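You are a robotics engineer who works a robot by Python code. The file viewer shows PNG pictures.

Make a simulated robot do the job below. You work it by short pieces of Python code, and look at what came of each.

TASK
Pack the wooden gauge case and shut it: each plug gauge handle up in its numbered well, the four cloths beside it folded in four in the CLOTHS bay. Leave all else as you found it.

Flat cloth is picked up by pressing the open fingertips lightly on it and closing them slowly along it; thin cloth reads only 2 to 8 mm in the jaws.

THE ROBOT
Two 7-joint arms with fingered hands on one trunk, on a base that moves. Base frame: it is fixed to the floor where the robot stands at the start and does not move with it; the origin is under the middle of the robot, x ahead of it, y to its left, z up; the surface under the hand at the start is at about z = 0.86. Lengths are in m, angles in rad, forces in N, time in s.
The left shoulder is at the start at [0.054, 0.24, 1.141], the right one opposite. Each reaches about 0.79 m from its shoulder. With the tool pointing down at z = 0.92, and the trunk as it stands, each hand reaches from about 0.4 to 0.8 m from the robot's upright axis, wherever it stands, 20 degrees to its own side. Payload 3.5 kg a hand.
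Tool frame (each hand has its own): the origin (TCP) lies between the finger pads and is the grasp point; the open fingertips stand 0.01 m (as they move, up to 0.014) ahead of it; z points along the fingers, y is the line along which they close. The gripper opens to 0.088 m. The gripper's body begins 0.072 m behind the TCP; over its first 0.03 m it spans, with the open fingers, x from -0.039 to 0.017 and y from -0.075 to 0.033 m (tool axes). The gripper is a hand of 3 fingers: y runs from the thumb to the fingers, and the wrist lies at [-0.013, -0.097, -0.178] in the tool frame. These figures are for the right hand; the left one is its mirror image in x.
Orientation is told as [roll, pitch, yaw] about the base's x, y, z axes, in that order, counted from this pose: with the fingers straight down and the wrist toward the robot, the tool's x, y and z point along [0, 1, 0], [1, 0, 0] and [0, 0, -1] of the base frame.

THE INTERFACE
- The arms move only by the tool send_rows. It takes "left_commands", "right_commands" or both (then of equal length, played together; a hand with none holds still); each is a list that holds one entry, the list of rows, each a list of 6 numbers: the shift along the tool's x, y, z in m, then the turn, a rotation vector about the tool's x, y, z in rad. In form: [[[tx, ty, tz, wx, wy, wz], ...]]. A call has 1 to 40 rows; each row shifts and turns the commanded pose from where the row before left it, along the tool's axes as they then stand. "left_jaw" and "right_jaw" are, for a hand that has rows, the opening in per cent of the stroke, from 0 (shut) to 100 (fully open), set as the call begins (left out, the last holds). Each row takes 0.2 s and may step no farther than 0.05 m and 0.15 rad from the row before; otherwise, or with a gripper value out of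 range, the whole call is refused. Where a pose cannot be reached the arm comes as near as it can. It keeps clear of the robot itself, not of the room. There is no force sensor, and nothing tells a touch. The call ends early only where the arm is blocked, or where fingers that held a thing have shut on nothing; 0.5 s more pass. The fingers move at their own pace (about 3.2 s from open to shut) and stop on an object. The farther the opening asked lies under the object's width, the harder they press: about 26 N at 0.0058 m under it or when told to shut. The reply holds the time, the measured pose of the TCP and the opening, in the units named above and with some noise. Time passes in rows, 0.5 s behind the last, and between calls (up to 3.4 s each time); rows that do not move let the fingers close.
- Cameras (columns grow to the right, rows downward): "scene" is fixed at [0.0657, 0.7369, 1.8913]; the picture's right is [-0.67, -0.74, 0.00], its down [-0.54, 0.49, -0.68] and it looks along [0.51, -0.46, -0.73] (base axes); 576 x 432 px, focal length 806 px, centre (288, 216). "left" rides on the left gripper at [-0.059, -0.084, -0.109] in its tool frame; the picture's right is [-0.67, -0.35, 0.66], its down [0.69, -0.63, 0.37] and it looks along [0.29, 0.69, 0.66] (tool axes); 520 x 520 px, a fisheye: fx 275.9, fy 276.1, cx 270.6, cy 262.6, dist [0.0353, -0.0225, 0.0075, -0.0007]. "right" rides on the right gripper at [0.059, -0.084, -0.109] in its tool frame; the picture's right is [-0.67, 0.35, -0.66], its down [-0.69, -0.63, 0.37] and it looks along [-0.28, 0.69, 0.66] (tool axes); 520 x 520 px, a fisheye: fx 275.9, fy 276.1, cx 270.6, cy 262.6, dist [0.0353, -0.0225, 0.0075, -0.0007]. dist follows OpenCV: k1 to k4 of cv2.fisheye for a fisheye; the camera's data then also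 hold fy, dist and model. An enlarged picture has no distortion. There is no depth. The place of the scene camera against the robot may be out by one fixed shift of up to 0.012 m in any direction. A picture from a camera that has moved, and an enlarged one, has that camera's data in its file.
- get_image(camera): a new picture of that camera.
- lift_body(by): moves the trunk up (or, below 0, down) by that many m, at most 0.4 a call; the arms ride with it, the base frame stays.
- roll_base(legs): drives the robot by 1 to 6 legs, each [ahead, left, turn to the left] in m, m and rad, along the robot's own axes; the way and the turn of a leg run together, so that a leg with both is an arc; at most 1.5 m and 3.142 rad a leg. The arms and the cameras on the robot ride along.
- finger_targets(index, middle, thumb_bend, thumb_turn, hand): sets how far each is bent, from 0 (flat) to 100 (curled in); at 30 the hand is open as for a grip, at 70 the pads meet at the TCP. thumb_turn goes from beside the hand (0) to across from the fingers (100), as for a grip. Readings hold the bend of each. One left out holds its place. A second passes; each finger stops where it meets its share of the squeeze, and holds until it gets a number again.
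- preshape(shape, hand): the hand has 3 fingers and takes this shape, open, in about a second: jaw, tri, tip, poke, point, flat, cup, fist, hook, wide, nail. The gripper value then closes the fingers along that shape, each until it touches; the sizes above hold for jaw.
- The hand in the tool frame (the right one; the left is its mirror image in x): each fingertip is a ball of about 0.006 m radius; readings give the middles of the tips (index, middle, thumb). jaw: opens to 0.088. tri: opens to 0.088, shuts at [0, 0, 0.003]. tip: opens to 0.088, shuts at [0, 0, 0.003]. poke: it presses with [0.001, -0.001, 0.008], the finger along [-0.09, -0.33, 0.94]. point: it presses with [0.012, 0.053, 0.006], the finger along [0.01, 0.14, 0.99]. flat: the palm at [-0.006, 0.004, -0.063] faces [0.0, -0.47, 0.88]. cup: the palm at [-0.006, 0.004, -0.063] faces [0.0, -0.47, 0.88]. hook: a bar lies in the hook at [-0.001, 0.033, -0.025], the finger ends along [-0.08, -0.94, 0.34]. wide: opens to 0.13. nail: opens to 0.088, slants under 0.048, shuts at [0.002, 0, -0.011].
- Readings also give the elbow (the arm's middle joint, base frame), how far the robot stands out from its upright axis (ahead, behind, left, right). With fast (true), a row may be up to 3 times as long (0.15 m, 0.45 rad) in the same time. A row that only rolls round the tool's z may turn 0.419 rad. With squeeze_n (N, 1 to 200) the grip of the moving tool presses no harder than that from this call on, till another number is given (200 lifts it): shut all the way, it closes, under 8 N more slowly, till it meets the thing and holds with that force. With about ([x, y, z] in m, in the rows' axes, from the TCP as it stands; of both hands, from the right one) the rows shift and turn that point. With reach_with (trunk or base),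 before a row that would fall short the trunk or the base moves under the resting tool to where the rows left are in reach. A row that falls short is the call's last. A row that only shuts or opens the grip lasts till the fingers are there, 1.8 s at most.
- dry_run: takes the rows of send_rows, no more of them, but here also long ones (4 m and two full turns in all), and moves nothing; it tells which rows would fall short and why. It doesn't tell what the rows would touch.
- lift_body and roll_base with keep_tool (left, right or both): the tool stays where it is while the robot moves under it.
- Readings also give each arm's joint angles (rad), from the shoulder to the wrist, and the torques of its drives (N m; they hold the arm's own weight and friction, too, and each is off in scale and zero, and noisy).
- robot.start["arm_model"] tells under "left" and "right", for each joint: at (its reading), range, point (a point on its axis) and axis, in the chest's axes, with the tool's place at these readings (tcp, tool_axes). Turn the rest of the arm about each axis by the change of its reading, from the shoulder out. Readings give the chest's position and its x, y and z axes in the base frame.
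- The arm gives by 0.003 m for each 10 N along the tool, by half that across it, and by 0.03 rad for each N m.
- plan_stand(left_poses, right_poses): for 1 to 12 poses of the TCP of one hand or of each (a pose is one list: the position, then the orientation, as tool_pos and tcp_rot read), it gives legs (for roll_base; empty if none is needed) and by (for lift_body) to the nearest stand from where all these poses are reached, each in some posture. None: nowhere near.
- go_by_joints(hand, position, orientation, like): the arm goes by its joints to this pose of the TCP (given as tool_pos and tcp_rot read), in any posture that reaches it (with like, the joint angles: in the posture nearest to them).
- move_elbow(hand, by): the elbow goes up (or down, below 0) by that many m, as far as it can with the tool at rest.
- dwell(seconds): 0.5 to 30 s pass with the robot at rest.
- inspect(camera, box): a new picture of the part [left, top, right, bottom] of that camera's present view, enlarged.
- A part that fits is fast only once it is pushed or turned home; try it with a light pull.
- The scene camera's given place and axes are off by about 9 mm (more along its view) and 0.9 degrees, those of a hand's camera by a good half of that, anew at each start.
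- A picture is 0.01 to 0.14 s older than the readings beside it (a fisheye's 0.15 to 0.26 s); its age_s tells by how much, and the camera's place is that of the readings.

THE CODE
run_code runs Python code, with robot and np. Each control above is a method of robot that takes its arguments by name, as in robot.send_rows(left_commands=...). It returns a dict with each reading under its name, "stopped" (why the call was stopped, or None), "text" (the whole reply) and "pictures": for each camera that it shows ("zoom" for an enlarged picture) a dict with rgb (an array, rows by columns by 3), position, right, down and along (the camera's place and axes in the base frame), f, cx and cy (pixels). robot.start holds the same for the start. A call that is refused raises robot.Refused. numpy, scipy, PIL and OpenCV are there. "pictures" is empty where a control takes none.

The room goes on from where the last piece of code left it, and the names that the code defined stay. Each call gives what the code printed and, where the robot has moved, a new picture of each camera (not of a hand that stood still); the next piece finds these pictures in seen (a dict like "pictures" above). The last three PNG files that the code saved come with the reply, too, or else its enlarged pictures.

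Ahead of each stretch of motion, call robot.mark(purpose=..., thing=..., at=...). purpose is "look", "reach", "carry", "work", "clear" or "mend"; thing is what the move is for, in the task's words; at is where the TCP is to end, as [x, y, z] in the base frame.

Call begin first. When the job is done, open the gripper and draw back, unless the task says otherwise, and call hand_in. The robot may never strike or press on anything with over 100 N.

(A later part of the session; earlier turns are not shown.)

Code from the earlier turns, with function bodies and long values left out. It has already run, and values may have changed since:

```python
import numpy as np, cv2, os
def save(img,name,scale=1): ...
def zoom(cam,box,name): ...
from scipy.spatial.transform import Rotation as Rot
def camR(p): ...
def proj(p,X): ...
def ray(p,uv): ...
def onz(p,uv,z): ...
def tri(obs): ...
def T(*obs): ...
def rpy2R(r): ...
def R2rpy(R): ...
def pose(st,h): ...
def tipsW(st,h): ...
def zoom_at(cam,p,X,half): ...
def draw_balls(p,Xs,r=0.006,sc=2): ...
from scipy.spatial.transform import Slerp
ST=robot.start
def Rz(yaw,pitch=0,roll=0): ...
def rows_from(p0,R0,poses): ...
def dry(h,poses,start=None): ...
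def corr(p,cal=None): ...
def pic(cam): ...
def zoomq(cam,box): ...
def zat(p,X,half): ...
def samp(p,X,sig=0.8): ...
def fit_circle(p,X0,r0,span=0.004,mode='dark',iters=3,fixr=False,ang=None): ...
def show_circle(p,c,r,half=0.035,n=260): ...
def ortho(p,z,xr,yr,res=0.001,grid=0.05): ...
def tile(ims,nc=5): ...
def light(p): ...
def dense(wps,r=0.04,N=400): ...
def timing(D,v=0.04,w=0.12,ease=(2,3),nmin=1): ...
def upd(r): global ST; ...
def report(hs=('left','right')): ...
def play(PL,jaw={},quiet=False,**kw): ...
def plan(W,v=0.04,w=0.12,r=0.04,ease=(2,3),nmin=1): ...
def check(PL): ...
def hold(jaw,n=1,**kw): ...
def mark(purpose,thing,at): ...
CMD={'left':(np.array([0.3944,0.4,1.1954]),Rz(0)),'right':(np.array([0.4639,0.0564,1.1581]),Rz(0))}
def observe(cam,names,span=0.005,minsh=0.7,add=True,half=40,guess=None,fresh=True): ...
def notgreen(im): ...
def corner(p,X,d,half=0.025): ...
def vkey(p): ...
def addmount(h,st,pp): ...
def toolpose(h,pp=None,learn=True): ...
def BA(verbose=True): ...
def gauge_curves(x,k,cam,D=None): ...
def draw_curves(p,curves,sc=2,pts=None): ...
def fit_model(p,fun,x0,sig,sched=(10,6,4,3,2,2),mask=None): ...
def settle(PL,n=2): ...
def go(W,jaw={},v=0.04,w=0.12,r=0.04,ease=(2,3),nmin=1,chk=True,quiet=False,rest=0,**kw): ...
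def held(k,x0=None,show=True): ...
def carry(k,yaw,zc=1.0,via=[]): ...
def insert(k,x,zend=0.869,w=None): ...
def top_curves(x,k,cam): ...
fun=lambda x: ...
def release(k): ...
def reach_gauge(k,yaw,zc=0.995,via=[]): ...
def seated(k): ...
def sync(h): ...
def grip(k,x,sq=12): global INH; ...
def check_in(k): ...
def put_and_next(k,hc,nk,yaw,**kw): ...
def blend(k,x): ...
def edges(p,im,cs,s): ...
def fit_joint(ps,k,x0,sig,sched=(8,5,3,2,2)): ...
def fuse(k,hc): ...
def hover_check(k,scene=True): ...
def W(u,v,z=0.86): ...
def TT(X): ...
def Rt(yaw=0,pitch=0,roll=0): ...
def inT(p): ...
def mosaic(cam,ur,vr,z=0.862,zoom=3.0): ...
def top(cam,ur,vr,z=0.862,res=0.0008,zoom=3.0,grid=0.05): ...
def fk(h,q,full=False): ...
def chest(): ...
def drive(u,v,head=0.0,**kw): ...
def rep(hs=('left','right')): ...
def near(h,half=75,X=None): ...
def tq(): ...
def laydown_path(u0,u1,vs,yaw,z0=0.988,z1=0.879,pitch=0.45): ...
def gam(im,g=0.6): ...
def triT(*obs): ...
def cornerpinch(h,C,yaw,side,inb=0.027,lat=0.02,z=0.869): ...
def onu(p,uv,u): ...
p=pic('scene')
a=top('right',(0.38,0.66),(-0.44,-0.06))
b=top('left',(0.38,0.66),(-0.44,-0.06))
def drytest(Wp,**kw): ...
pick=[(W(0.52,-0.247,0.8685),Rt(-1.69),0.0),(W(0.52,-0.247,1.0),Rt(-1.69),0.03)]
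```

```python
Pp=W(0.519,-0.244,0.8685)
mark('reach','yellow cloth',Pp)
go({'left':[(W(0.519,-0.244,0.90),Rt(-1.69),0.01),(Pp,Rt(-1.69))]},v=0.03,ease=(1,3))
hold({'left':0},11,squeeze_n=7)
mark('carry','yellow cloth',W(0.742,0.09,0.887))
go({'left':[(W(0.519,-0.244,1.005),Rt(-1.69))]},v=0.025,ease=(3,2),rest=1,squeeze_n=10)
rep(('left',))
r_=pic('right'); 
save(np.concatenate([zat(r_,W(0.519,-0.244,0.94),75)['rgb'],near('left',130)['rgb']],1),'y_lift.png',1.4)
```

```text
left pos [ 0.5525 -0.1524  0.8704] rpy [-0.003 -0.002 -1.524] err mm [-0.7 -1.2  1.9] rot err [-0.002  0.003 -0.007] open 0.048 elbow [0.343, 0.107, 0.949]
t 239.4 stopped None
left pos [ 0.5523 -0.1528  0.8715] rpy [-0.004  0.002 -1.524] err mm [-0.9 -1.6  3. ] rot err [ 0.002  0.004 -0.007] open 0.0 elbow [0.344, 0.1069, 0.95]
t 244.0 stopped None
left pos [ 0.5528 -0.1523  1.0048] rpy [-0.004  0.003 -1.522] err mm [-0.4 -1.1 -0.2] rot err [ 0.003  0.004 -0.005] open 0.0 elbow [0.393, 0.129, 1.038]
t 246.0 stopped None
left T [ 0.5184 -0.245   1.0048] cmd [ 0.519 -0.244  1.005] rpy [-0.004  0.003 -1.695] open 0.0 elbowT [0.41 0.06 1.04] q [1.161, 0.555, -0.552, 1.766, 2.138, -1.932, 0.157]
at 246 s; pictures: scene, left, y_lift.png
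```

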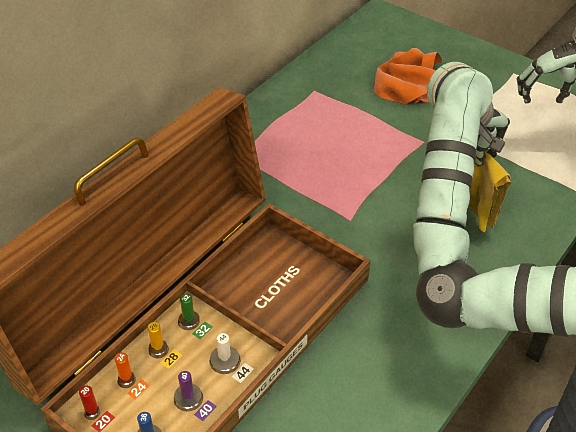

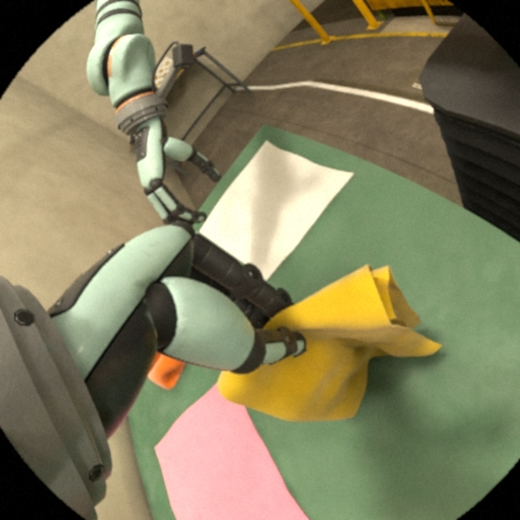

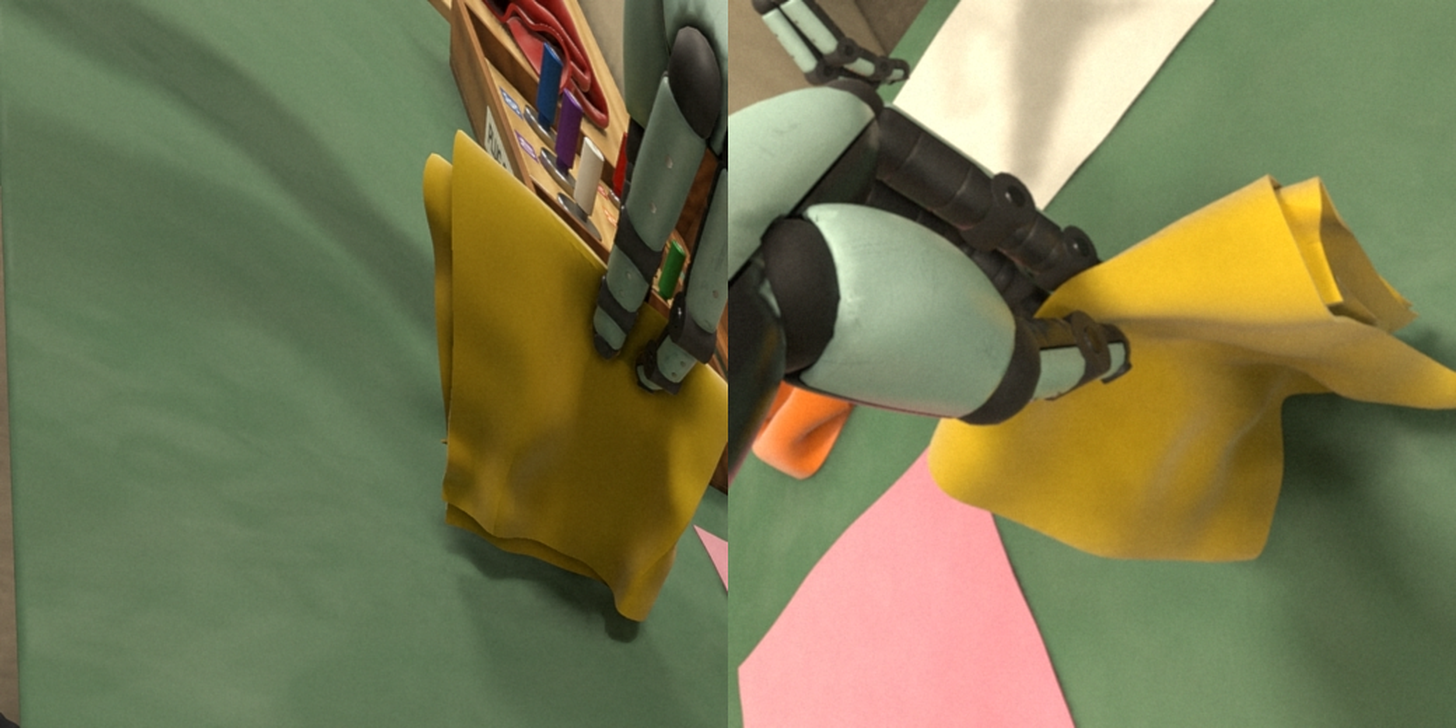

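```python
go({'left':[(W(0.50,-0.04,1.008),Rt(-0.5),0.08),(W(0.53,0.09,1.0),Rt(0),0.03),(W(0.585,0.09,0.992),Rt(0,0.05))]},v=0.035,w=0.14,ease=(2,3),rest=1)
rep(('left',))
s_=pic('scene'); r_=pic('right')
save(tile([zat(s_,W(0.62,0.09,0.92),60)['rgb'],zat(r_,W(0.62,0.09,0.93),50)['rgb'],near('left',130)['rgb']],3),'y_wall.png',1.1)
```

```text
left pos [0.5622 0.1886 0.9928] rpy [0.005 0.054 0.164] err mm [ 1.3 -0.5  0.8] rot err [ 0.004  0.005 -0.009] open 0.0 elbow [0.223, 0.279, 1.069]
t 252.5 stopped None
left T [0.5862 0.0892 0.9928] cmd [0.585 0.09  0.992] rpy [ 0.005  0.054 -0.009] open 0.0 elbowT [0.27 0.24 1.07] q [0.675, 1.206, -0.183, 1.923, 1.621, -1.798, 1.134]
at 252 s; pictures: scene, left, y_wall.png
```

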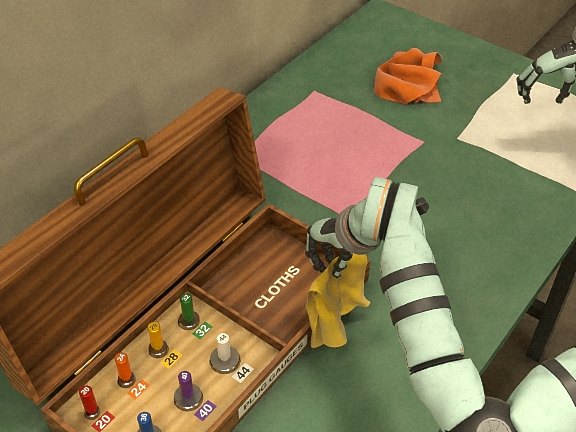

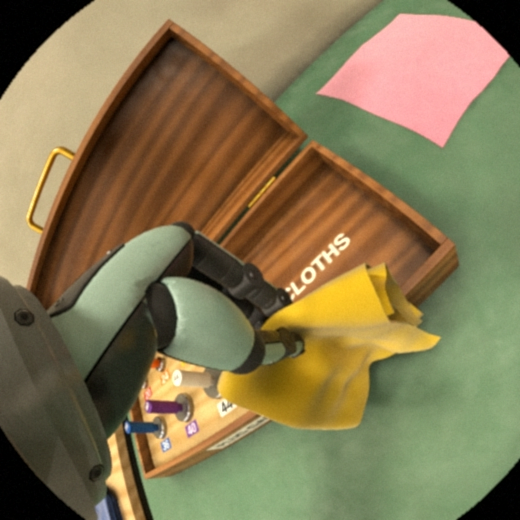

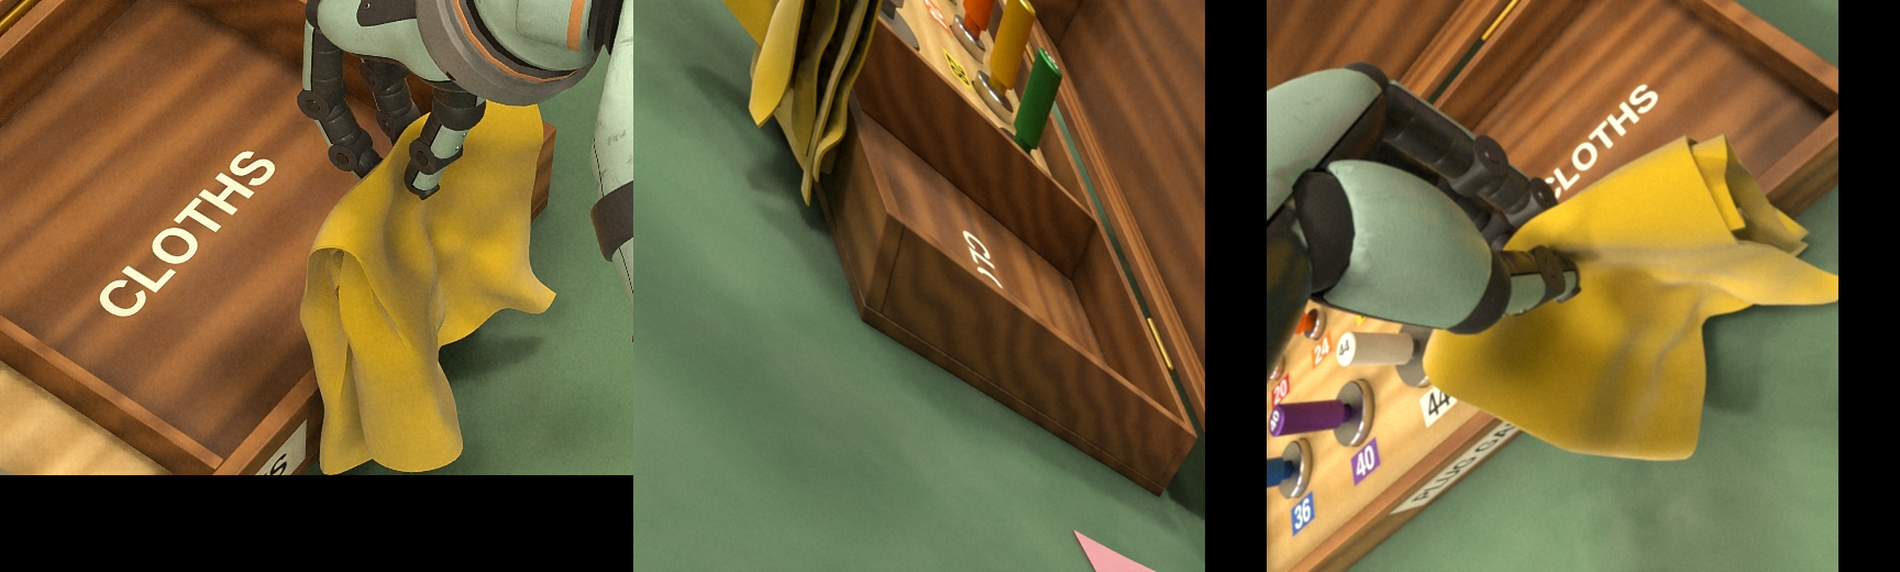

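```python
go({'left':[(W(0.64,0.09,0.967),Rt(0,0.3),0.03),(W(0.688,0.09,0.93),Rt(0,0.42),0.02),(W(0.714,0.09,0.905),Rt(0,0.36),0.01),(W(0.729,0.09,0.888),Rt(0,0.28))]},v=0.02,ease=(2,3),rest=2)
rep(('left',))
s_=pic('scene'); r_=pic('right')
save(tile([zat(s_,W(0.68,0.09,0.89),60)['rgb'],zat(r_,W(0.68,0.09,0.90),50)['rgb'],near('left',150)['rgb']],3),'y_in.png',1.05)
```

```text
left pos [0.7044 0.2126 0.8881] rpy [0.    0.283 0.169] err mm [ 1.7 -1.3  0.1] rot err [-0.001  0.003 -0.004] open 0.0 elbow [0.372, 0.179, 1.066]
t 255.4 stopped None
left T [0.7304 0.0885 0.8881] cmd [0.729 0.09  0.888] rpy [ 0.     0.283 -0.004] open 0.0 elbowT [0.4  0.11 1.07] q [1.162, 0.754, -0.506, 0.845, 1.405, -1.607, 0.6]
at 255 s; pictures: scene, left, y_in.png
```

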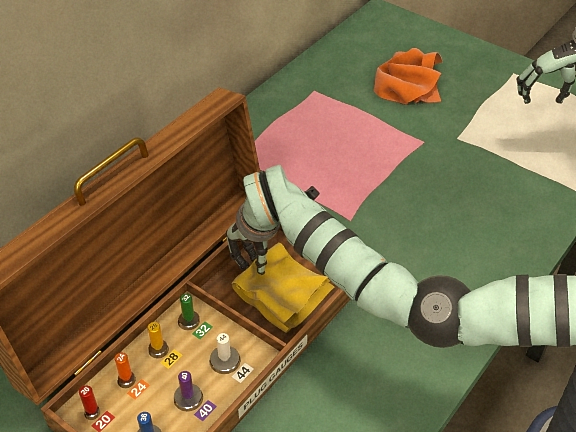

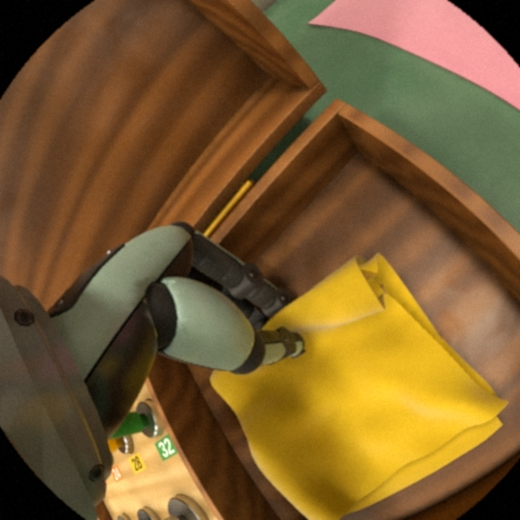

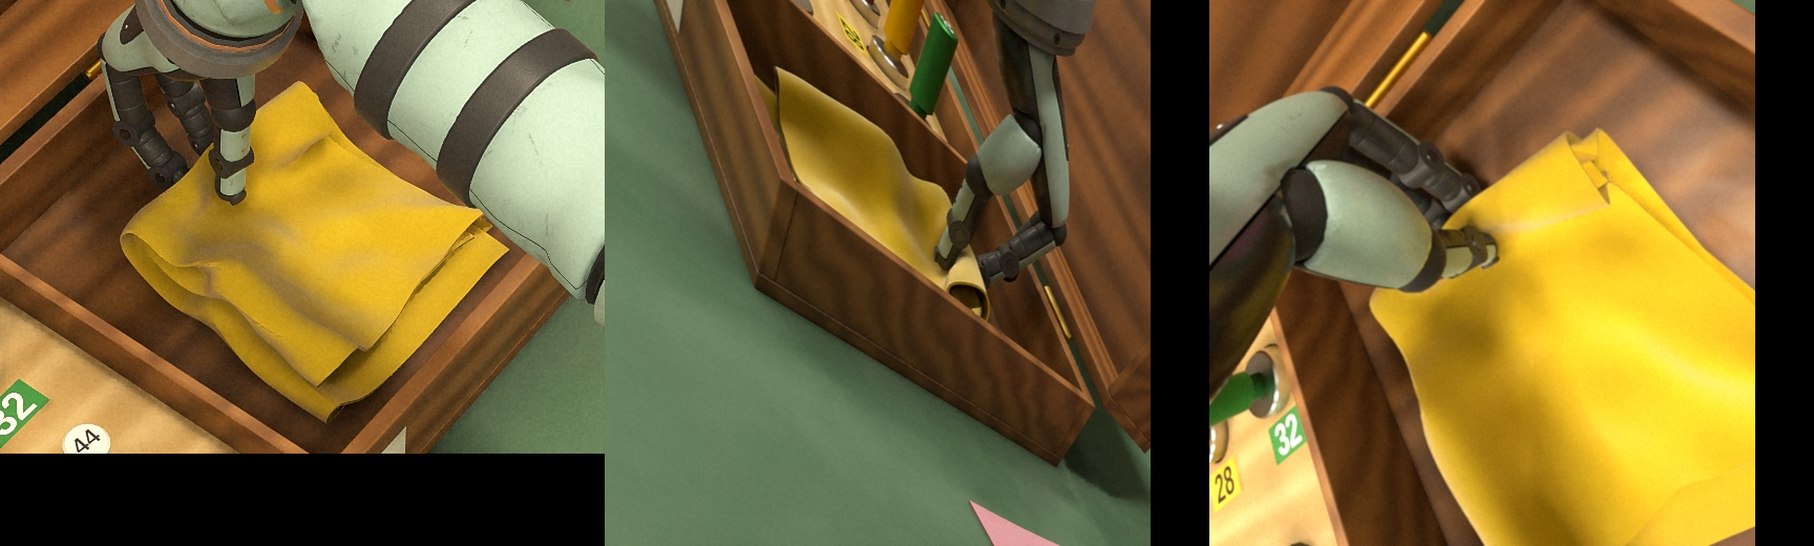

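```python
a=top('scene',(0.64,0.99),(-0.41,-0.06)); b=top('right',(0.64,0.99),(-0.41,-0.06)); c=top('left',(0.64,0.99),(-0.41,-0.06))
save(np.concatenate([a,b,c],1),'p_top.png',1.45)
WP={'left':[(W(0.733,0.09,0.95),Rt(0,0.2),0.03),(W(0.74,-0.08,0.975),Rt(0,0.05),0.04),(W(0.808,-0.135,0.92),Rt(0),0.03),(W(0.808,-0.135,0.8685),Rt(0))],
    'right':[(W(0.70,-0.38,0.97),Rt(0.1),0.04),(W(0.81,-0.345,0.92),Rt(0),0.03),(W(0.81,-0.345,0.8685),Rt(0))]}
drytest(WP)
```

```text
13 13 right hand would fall short: row 13 (row 13: the arm is stretched; short by 0.009 m and 0.0 rad; the last pose is in reach with the trunk moved by -0.1 m; with reach_with the robot looks for a place from which the rows are in reach)
left fingertips at the last pose, as now bent (base frame): [[0.822, -0.003, 0.865], [0.82, 0.014, 0.864], [0.809, 0.004, 0.864]]
right fingertips at the last pose, as now bent (base frame): [[0.885, -0.192, 0.868], [0.888, -0.206, 0.868], [0.829, -0.207, 0.868]]
at 255 s; pictures: scene, p_top.png
```

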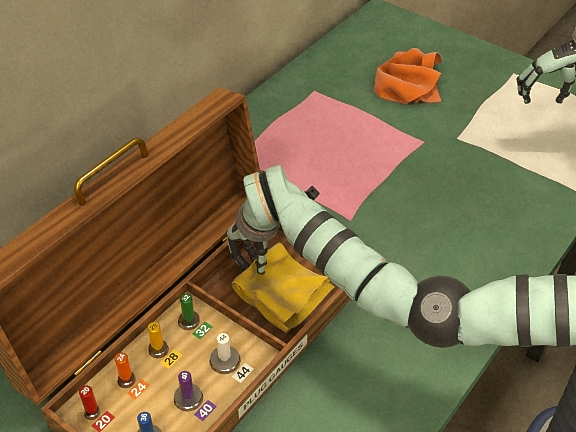

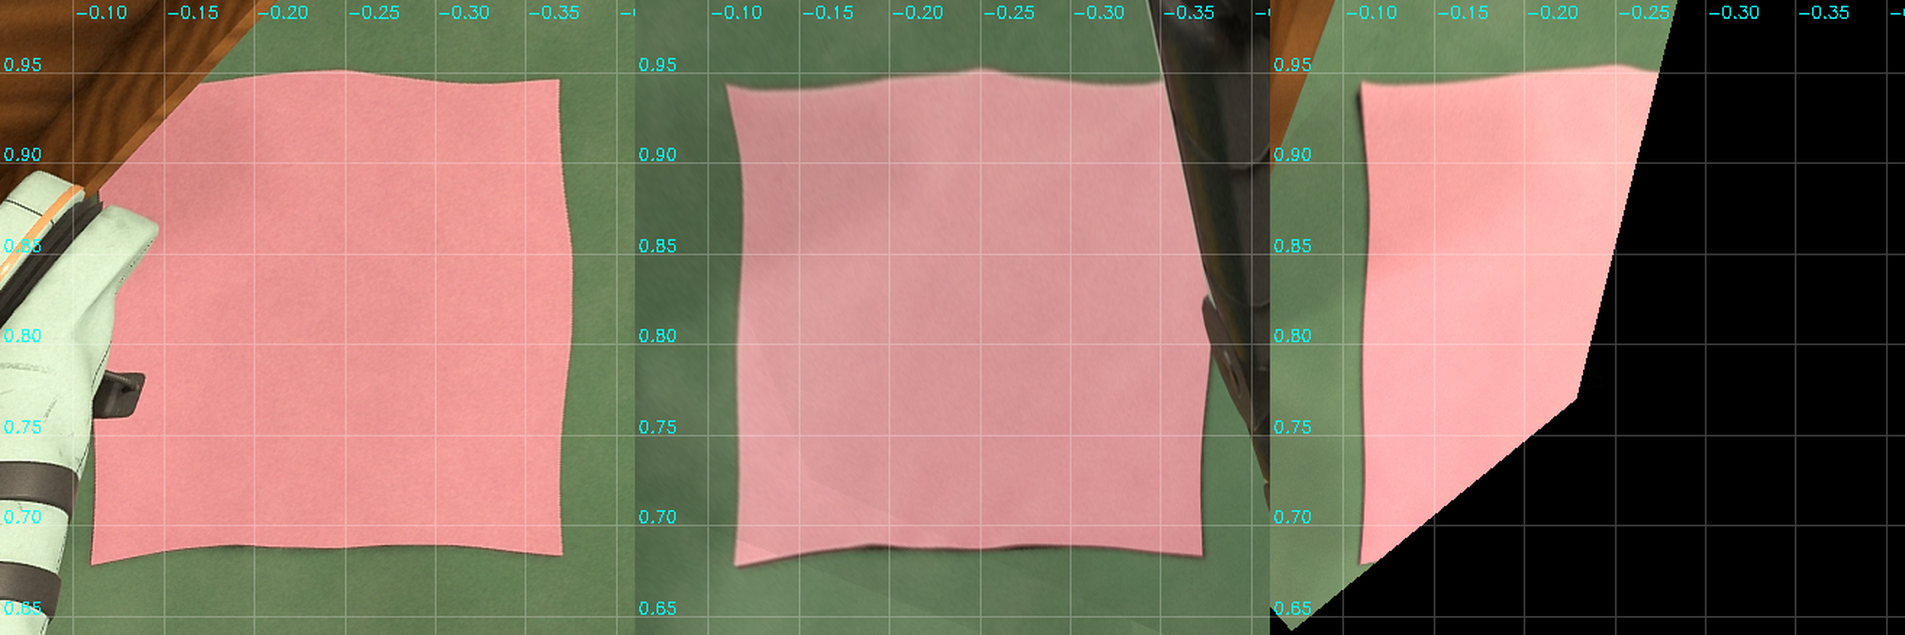

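```python
def shiftW(Wp,du,dv):
    d=W(du,dv,0)-W(0,0,0)
    return {h:[(w[0]-d,)+tuple(w[1:]) for w in wp] for h,wp in Wp.items()}
def dry2(Wp,n=38):
    # paths given as waypoints; resampled to n rows
    D={h:dense([CMD[h]]+list(wp),0.001,N=2000) for h,wp in Wp.items()}
    rows={}
    for h,wp in Wp.items():
        per=max(1,n//len(wp)); pts=[]; p0,R0=CMD[h]
        for w in wp:
            sl=Slerp([0,1],Rot.from_matrix([R0,w[1]]))
            for t in np.arange(1,per+1)/per: pts.append((p0+(w[0]-p0)*t,sl(t).as_matrix()))
            p0,R0=w[0],w[1]
        rows[h+'_commands']=[rows_from(*CMD[h],pts)]
    r=robot.dry_run(**rows); print('per',per,'|',r['text'].split('\nleft fingertips')[0].split('\nright fingertips')[0][:500]); return r
def fold1_paths(uL,vL,uR,vR,vc):
    hw=(vL-vR)/2
    o={}
    for h,(u,v,s) in {'left':(uL,vL,1),'right':(uR,vR,-1)}.items():
        o[h]=[(W(u,v,0.95),Rt(0)),(W(u,v,0.8685),Rt(0)),(W(u-0.03,v,1.0),Rt(0)),(W(0.40,vc+s*hw,1.0),Rt(0,0.45)),(W(0.318,vc+s*hw,0.98),Rt(0,0.6)),(W(0.318,vc+s*hw,0.93),Rt(0,0.6)),(W(0.42,vc+s*hw,0.915),Rt(0,0.5)),(W(0.58,vc+s*hw,0.879),Rt(0,0.35))]
    return o
for du,dv in [(0.02,-0.02),(0.02,-0.04),(0.02,0.0)]:
    print(du,dv,'pink'); dry2(shiftW(fold1_paths(0.808,-0.137,0.81,-0.35,-0.262+dv),du,dv))
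    print(du,dv,'white'); dry2(shiftW(fold1_paths(0.505,-0.447,0.51,-0.655,-0.262+dv),du,dv))
```

```text
0.02 -0.02 pink
per 4 | left hand would fall short: row 19, 20, 21, 22, 23, 24, 25 (row 19: joint 4, 7 at its end (1 is at the shoulder); short by 0.022 m and 0.035 rad; another posture of the arm reaches the last pose; with reach_with the robot looks for a place from which the rows are in reach)
right hand would fall short: row 18, 19, 20, 21, 22, 23, 24 (row 18: joint 4 at its end (1 is at the shoulder); short by 0.007 m and 0.017 rad; another posture of the arm reaches the last pose; with reach_with the robot looks 
0.02 -0.02 white
per 4 | left hand would fall short: row 19, 20, 21, 22, 23, 24, 25 (row 19: joint 4, 7 at its end (1 is at the shoulder); short by 0.02 m and 0.035 rad; another posture of the arm reaches the last pose; with reach_with the robot looks for a place from which the rows are in reach)
right hand would fall short: row 16, 17, 18, 19, 20, 21, 22, 23, 24, 25, 26, 27, 28, 29, 30, 31, 32 (row 16: joint 1, 2 at its end (1 is at the shoulder); short by 0.028 m and 0.052 rad; another posture of the arm reaches the l
0.02 -0.04 pink
per 4 | left hand would fall short: row 19, 20, 21, 22, 23, 24, 25 (row 19: joint 4, 7 at its end (1 is at the shoulder); short by 0.022 m and 0.035 rad; another posture of the arm reaches the last pose; with reach_with the robot looks for a place from which the rows are in reach)
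right hand would fall short: row 18, 19, 20, 21, 22, 23, 24 (row 18: joint 4 at its end (1 is at the shoulder); short by 0.007 m and 0.017 rad; another posture of the arm reaches the last pose; with reach_with the robot looks 
0.02 -0.04 white
per 4 | left hand would fall short: row 19, 20, 21, 22, 23, 24, 25 (row 19: joint 4, 7 at its end (1 is at the shoulder); short by 0.02 m and 0.035 rad; another posture of the arm reaches the last pose; with reach_with the robot looks for a place from which the rows are in reach)
right hand would fall short: row 16, 17, 18, 19, 20, 21, 22, 23, 24, 25, 26, 27, 28, 29, 30, 31, 32 (row 16: joint 2 at its end (1 is at the shoulder); short by 0.029 m and 0.052 rad; another posture of the arm reaches the last
0.02 0.0 pink
per 4 | left hand would fall short: row 19, 20, 21, 22, 23, 24, 25 (row 19: joint 4, 7 at its end (1 is at the shoulder); short by 0.022 m and 0.035 rad; another posture of the arm reaches the last pose; with reach_with the robot looks for a place from which the rows are in reach)
right hand would fall short: row 18, 19, 20, 21, 22, 23, 24 (row 18: joint 4 at its end (1 is at the shoulder); short by 0.007 m and 0.017 rad; another posture of the arm reaches the last pose; with reach_with the robot looks 
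0.02 0.0 white
per 4 | left hand would fall short: row 19, 20, 21, 22, 23, 24, 25 (row 19: joint 4, 7 at its end (1 is at the shoulder); short by 0.02 m and 0.035 rad; another posture of the arm reaches the last pose; with reach_with the robot looks for a place from which the rows are in reach)
right hand would fall short: row 16, 17, 18, 19, 20, 21, 22, 23, 24, 25, 26, 27, 28, 29, 30, 31, 32 (row 16: joint 1, 2 at its end (1 is at the shoulder); short by 0.028 m and 0.052 rad; another posture of the arm reaches the l
at 255 s; pictures: scene
```

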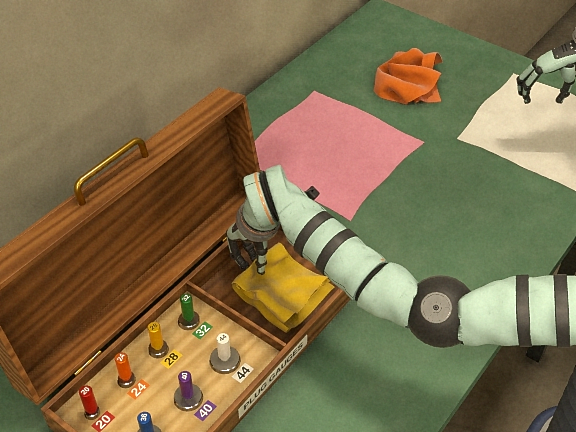

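```python
for pr in (-0.04,-0.06,-0.08):
    o=fold1_paths(0.808,-0.137,0.809,-0.352,-0.255)
    o['right'][0]=(o['right'][0][0],Rt(0.05,pr)); o['right'][1]=(o['right'][1][0],Rt(0.05,pr))
    print(pr); dry2(o)
```

```text
-0.04
per 4 | left hand would fall short: row 20, 21, 22, 23, 24 (row 20: joint 4, 7 at its end (1 is at the shoulder); short by 0.018 m and 0.035 rad; another posture of the arm reaches the last pose; with reach_with the robot looks for a place from which the rows are in reach)
right hand would fall short: row 20 (row 20: joint 4 at its end (1 is at the shoulder); short by 0.007 m and 0.017 rad; another posture of the arm reaches the last pose; with reach_with the robot looks for a place from which the rows 
-0.06
per 4 | left hand would fall short: row 20, 21, 22, 23, 24 (row 20: joint 4, 7 at its end (1 is at the shoulder); short by 0.018 m and 0.035 rad; another posture of the arm reaches the last pose; with reach_with the robot looks for a place from which the rows are in reach)
right hand would fall short: row 20 (row 20: joint 4 at its end (1 is at the shoulder); short by 0.007 m and 0.017 rad; another posture of the arm reaches the last pose; with reach_with the robot looks for a place from which the rows 
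-0.08
per 4 | left hand would fall short: row 20, 21, 22, 23, 24 (row 20: joint 4, 7 at its end (1 is at the shoulder); short by 0.018 m and 0.035 rad; another posture of the arm reaches the last pose; with reach_with the robot looks for a place from which the rows are in reach)
right hand would fall short: row 20 (row 20: joint 4 at its end (1 is at the shoulder); short by 0.007 m and 0.017 rad; another posture of the arm reaches the last pose; with reach_with the robot looks for a place from which the rows
at 255 s; pictures: scene
```

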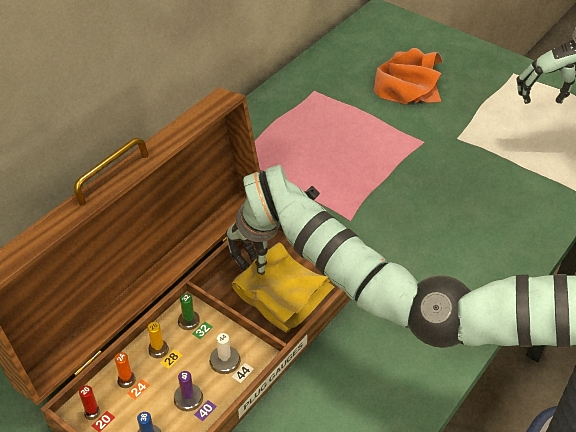

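```python
def fold1_paths(uL,vL,uR,vR,vc,ue=0.322,pe=0.7,ze=0.93,zm=0.955):
    hw=(vL-vR)/2
    o={}
    for h,(u,v,s) in {'left':(uL,vL,1),'right':(uR,vR,-1)}.items():
        o[h]=[(W(u,v,0.95),Rt(0)),(W(u,v,0.8685),Rt(0)),(W(u-0.03,v,1.0),Rt(0)),(W(0.42,vc+s*hw,0.995),Rt(0,0.45)),(W(ue+0.008,vc+s*hw,zm),Rt(0,pe)),(W(ue,vc+s*hw,ze),Rt(0,pe)),(W(0.42,vc+s*hw,0.915),Rt(0,0.5)),(W(0.58,vc+s*hw,0.879),Rt(0,0.35))]
    return o
for ue,pe,vc in [(0.322,0.6,-0.262),(0.322,0.7,-0.262),(0.325,0.8,-0.262),(0.325,0.7,-0.28),(0.33,0.7,-0.27)]:
    o=fold1_paths(0.808,-0.137,0.809,-0.352,vc,ue,pe)
    o['right'][0]=(o['right'][0][0],Rt(0.05,-0.04)); o['right'][1]=(o['right'][1][0],Rt(0.05,-0.04))
    print(ue,pe,vc); dry2(o)
import os; print(os.listdir('.')[:10], len(os.listdir('.')))
```

```text
0.322 0.6 -0.262
per 4 | every row is in reach
0.322 0.7 -0.262
per 4 | every row is in reach
0.325 0.8 -0.262
per 4 | every row is in reach
0.325 0.7 -0.28
per 4 | every row is in reach
0.33 0.7 -0.27
per 4 | every row is in reach
['now.json', '.link', 's_left.png', 'o_scene.png', '.new', 'a.png', 'lw.png', 'y_top.png', 'y_lift.png', '.mark'] 32
at 255 s; pictures: scene
```

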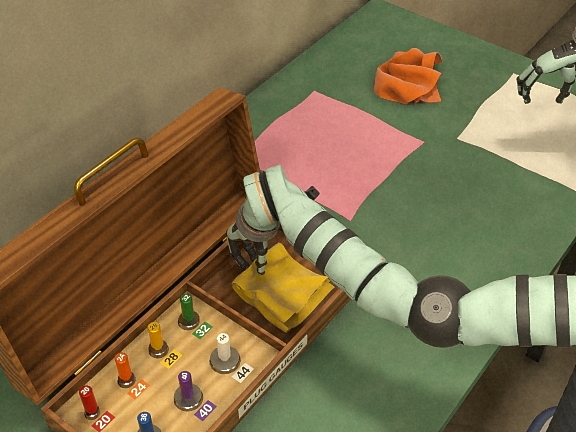

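```python
mark('clear','yellow cloth',W(0.727,0.09,0.94))
hold({'left':30},4)
go({'left':[(W(0.729,0.09,0.935),Rt(0,0.2))]},v=0.025,ease=(2,0))
s_=pic('scene'); z1=zat(s_,W(0.68,0.09,0.88),55)['rgb']
mark('reach','pink cloth',W(0.808,-0.137,0.8685))
WP={'left':[(W(0.715,0.06,0.965),Rt(0,0.1),0.03),(W(0.715,-0.115,0.965),Rt(0,0),0.05),(W(0.808,-0.137,0.92),Rt(0),0.025),(W(0.808,-0.137,0.895),Rt(0))],
    'right':[(W(0.70,-0.375,0.975),Rt(0.15),0.05),(W(0.809,-0.351,0.92),Rt(0.05,-0.04),0.025),(W(0.809,-0.351,0.895),Rt(0.05,-0.04))]}
go(WP,jaw={'left':54,'right':54},v=0.04,ease=(0,3),rest=1)
rep()
a=top('left',(0.64,0.99),(-0.41,-0.06)); b=top('right',(0.64,0.99),(-0.41,-0.06)); c=top('scene',(0.56,0.82),(-0.04,0.22),z=0.875,res=0.0006)
save(tile([a,b,c],3),'p_top.png',1.45)
```

```text
left pos [0.7039 0.2126 0.8879] rpy [0.    0.283 0.171] err mm [ 1.2 -1.3 -0.1] rot err [-0.001  0.003 -0.002] open 0.0259 elbow [0.372, 0.179, 1.066]
t 257.5 stopped None
left pos [0.7038 0.2119 0.9356] rpy [0.005 0.201 0.166] err mm [ 1.1 -2.   0.6] rot err [ 0.005  0.002 -0.008] open 0.0259 elbow [0.359, 0.198, 1.074]
t 258.6 stopped None
left pos [0.82   0.0021 0.8943] rpy [0.005 0.002 0.169] err mm [ 0.5 -1.7 -0.7] rot err [ 0.005  0.003 -0.004] open 0.047 elbow [0.435, 0.048, 1.079]
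right pos [ 0.8582 -0.2084  0.8977] rpy [ 0.    -0.045  0.22 ] err mm [ 0.9 -1.6  2.7] rot err [ 0.001 -0.005 -0.003] open 0.0468 elbow [0.523, -0.398, 1.152]
t 261.9 stopped None
left T [ 0.8082 -0.1388  0.8943] cmd [ 0.808 -0.137  0.895] rpy [ 0.005  0.002 -0.004] open 0.047 elbowT [ 0.44 -0.03  1.08] q [1.393, 0.335, -0.703, 0.627, 0.991, -1.223, 0.846]
right T [ 0.8097 -0.3527  0.8977] cmd [ 0.809 -0.351  0.895] rpy [-0.    -0.045  0.047] open 0.0468 elbowT [ 0.45 -0.48  1.15] q [1.724, 0.374, -1.89, 0.627, -1.712, 0.768, -2.594]
at 262 s; pictures: scene, right, left, p_top.png
```

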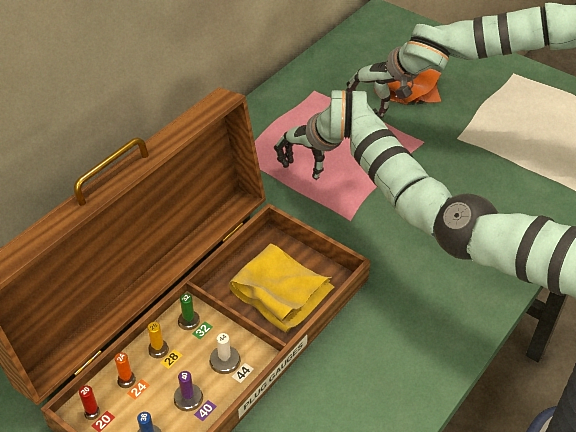

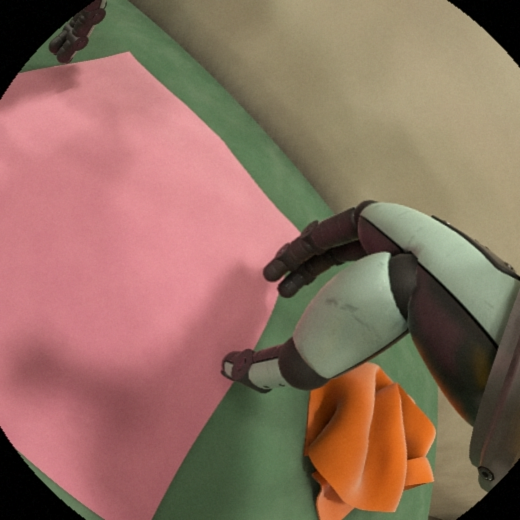

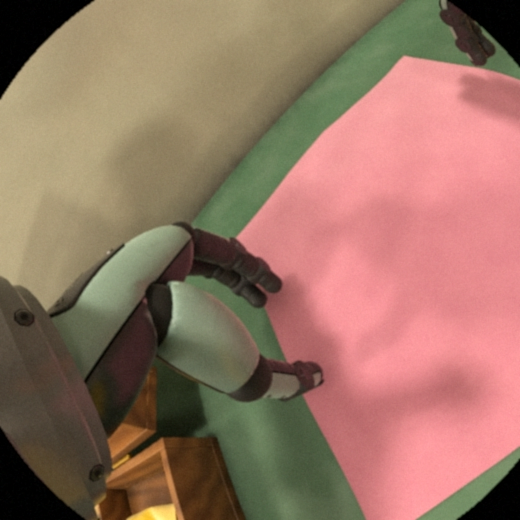

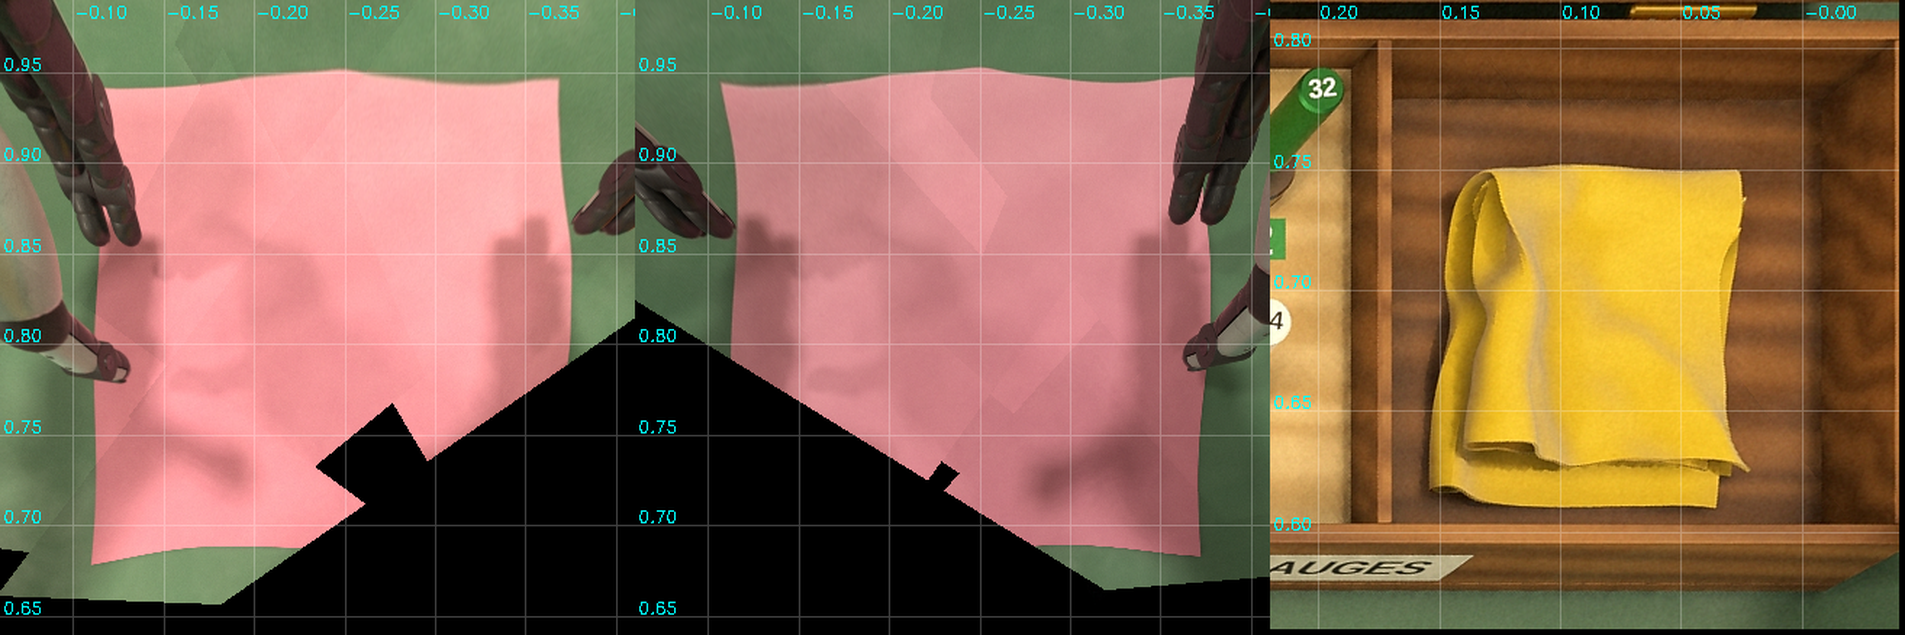

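```python
go({'left':[(W(0.808,-0.136,0.8688),Rt(0))],'right':[(W(0.8085,-0.350,0.8668),Rt(0.05,-0.04))]},v=0.015,ease=(1,2))
hold({'left':0,'right':0},10,squeeze_n=7)
mark('work','pink cloth',W(0.58,-0.155,0.879))
go({'left':[(W(0.806,-0.136,0.93),Rt(0),0.03),(W(0.79,-0.138,1.0),Rt(0,0.0))],'right':[(W(0.806,-0.350,0.93),Rt(0.02,-0.02),0.03),(W(0.79,-0.352,1.0),Rt(0,0.0))]},v=0.025,ease=(3,1),squeeze_n=10)
rep()
s_=pic('scene')
save(tile([zat(s_,W(0.79,-0.245,0.93),70)['rgb'],near('left',170)['rgb'],near('right',170)['rgb']],3),'p_lift.png',1.0)
```

```text
left pos [0.8192 0.0029 0.8699] rpy [0.004 0.    0.169] err mm [-0.2 -1.9  1.1] rot err [ 0.004  0.001 -0.004] open 0.0475 elbow [0.435, 0.04, 1.072]
right pos [ 0.8573 -0.2075  0.8718] rpy [ 0.    -0.044  0.22 ] err mm [ 0.7 -1.6  5. ] rot err [ 0.001 -0.004 -0.003] open 0.0466 elbow [0.518, -0.387, 1.128]
t 263.2 stopped None
left pos [0.8195 0.0021 0.8703] rpy [0.003 0.002 0.171] err mm [ 0.1 -2.7  1.5] rot err [ 0.003  0.002 -0.002] open 0.0 elbow [0.435, 0.039, 1.073]
right pos [ 0.8576 -0.2073  0.8708] rpy [ 0.    -0.047  0.222] err mm [ 1.  -1.4  4. ] rot err [ 0.002 -0.007 -0.001] open 0.0 elbow [0.518, -0.386, 1.127]
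t 267.7 stopped None
left pos [ 0.8022 -0.0024  0.9998] rpy [0.003 0.002 0.171] err mm [ 0.2 -2.1 -0.2] rot err [ 0.003  0.002 -0.002] open 0.0 elbow [0.435, 0.0771, 1.109]
right pos [ 0.8385 -0.212   1.0025] rpy [-0.003 -0.009  0.168] err mm [-0.2 -0.9  2.5] rot err [-0.001 -0.009 -0.005] open 0.0 elbow [0.519, -0.4209, 1.232]
t 270.4 stopped None
left T [ 0.7899 -0.1401  0.9998] cmd [ 0.79  -0.138  1.   ] rpy [ 0.003  0.002 -0.002] open 0.0 elbowT [0.44 0.   1.11] q [1.452, 0.447, -0.63, 0.906, 1.138, -1.588, 1.026]
right T [ 0.7896 -0.3529  1.0025] cmd [ 0.79  -0.352  1.   ] rpy [-0.003 -0.009 -0.005] open 0.0 elbowT [ 0.44 -0.5   1.23] q [1.95, 0.52, -1.913, 0.864, -1.71, 0.976, -2.56]
at 270 s; pictures: scene, right, left, p_lift.png
```

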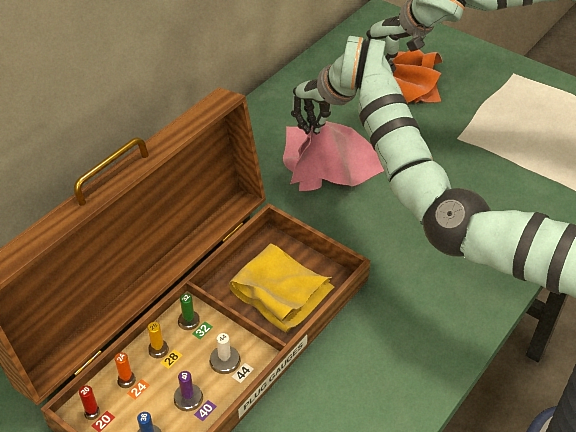

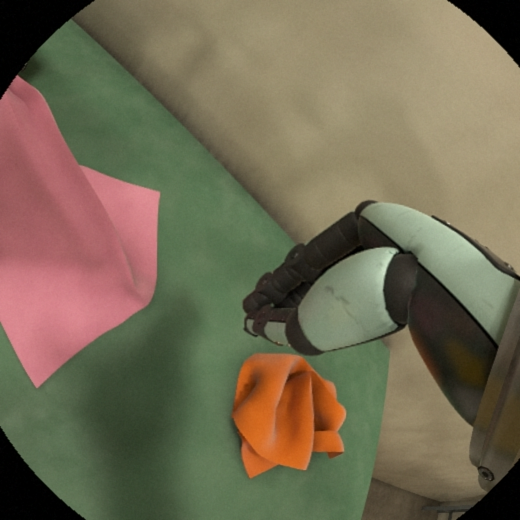

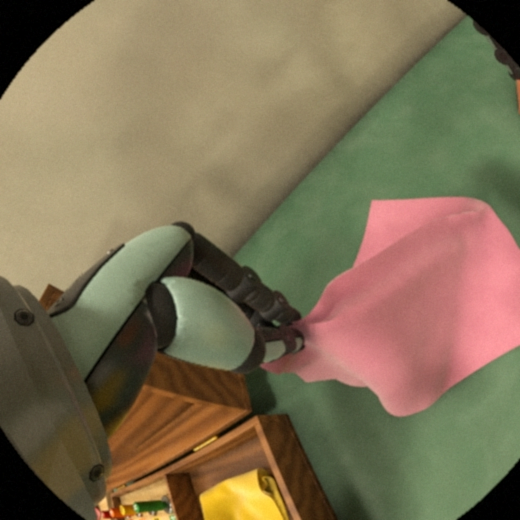

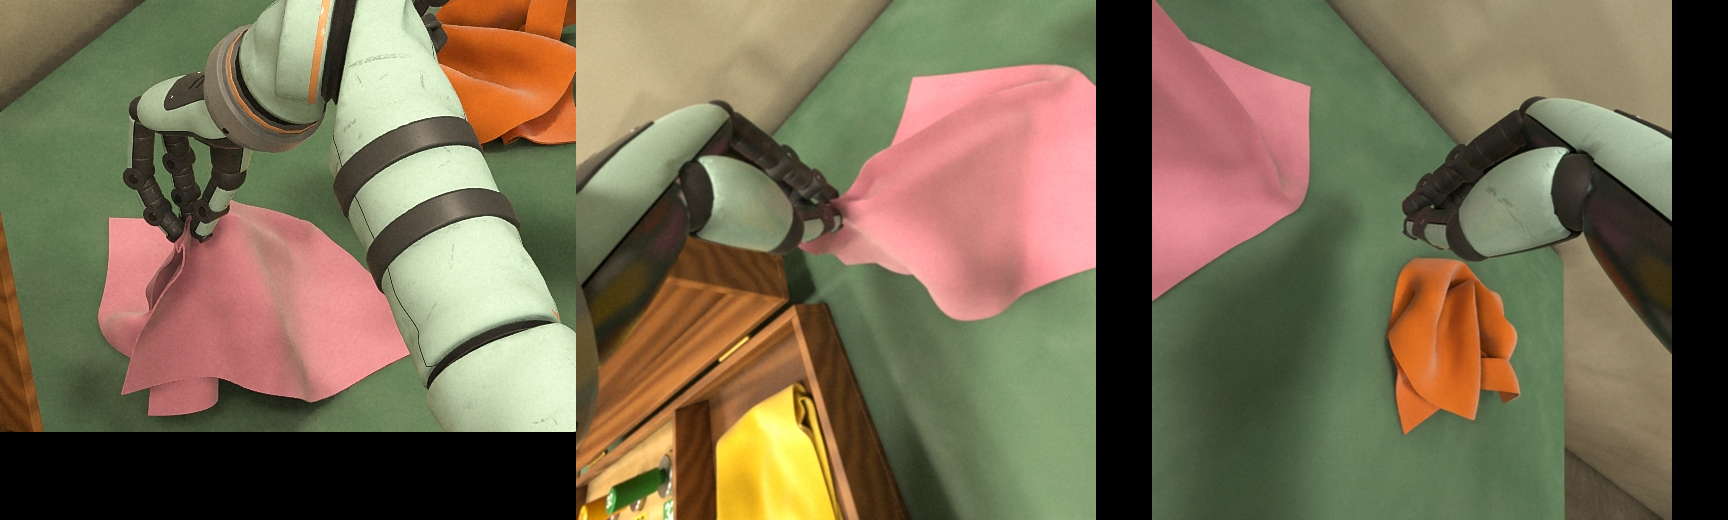

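```python
ur,vr=(0.64,0.98),(-0.42,-0.06)
a=top('left',ur,vr); b=top('right',ur,vr); c=top('scene',ur,vr)
save(tile([a,b,c],3),'p_top.png',1.4)
l_=pic('left'); r_=pic('right')
zl=zat(l_,W(0.81,-0.31,0.87),95); zr=zat(r_,W(0.81,-0.31,0.87),130)
save(tile([zl['rgb'],zr['rgb']],2),'p_z.png',1.4)
print(zl['rgb'].shape,zr['rgb'].shape)
print({k:v for k,v in ST.items() if 'right' in k})
```

```text
(520, 520, 3) (520, 520, 3)
{'right_tool_pos': [0.8385, -0.212, 1.0025], 'right_tcp_rot': [-0.003, -0.009, 0.168], 'right_opening': 0.0, 'right_shape': 'jaw', 'right_bend': [70.0, 71.0, 70.0, 100.0], 'right_fingertips': [[0.0058, 0.0033, 0.0027], [-0.0087, 0.0012, 0.003], [0.0004, -0.0041, 0.0009]], 'right_joint angles': [1.95, 0.52, -1.913, 0.864, -1.71, 0.976, -2.56], 'right_joint torques': [17.25, 4.2, 2.92, -3.66, -0.07, -0.33, 0.11], 'right_elbow': [0.519, -0.4209, 1.232], "right joints allow a turn about the tool's z of": [0.524, -0.175]}
at 270 s; pictures: p_top.png, p_z.png
```

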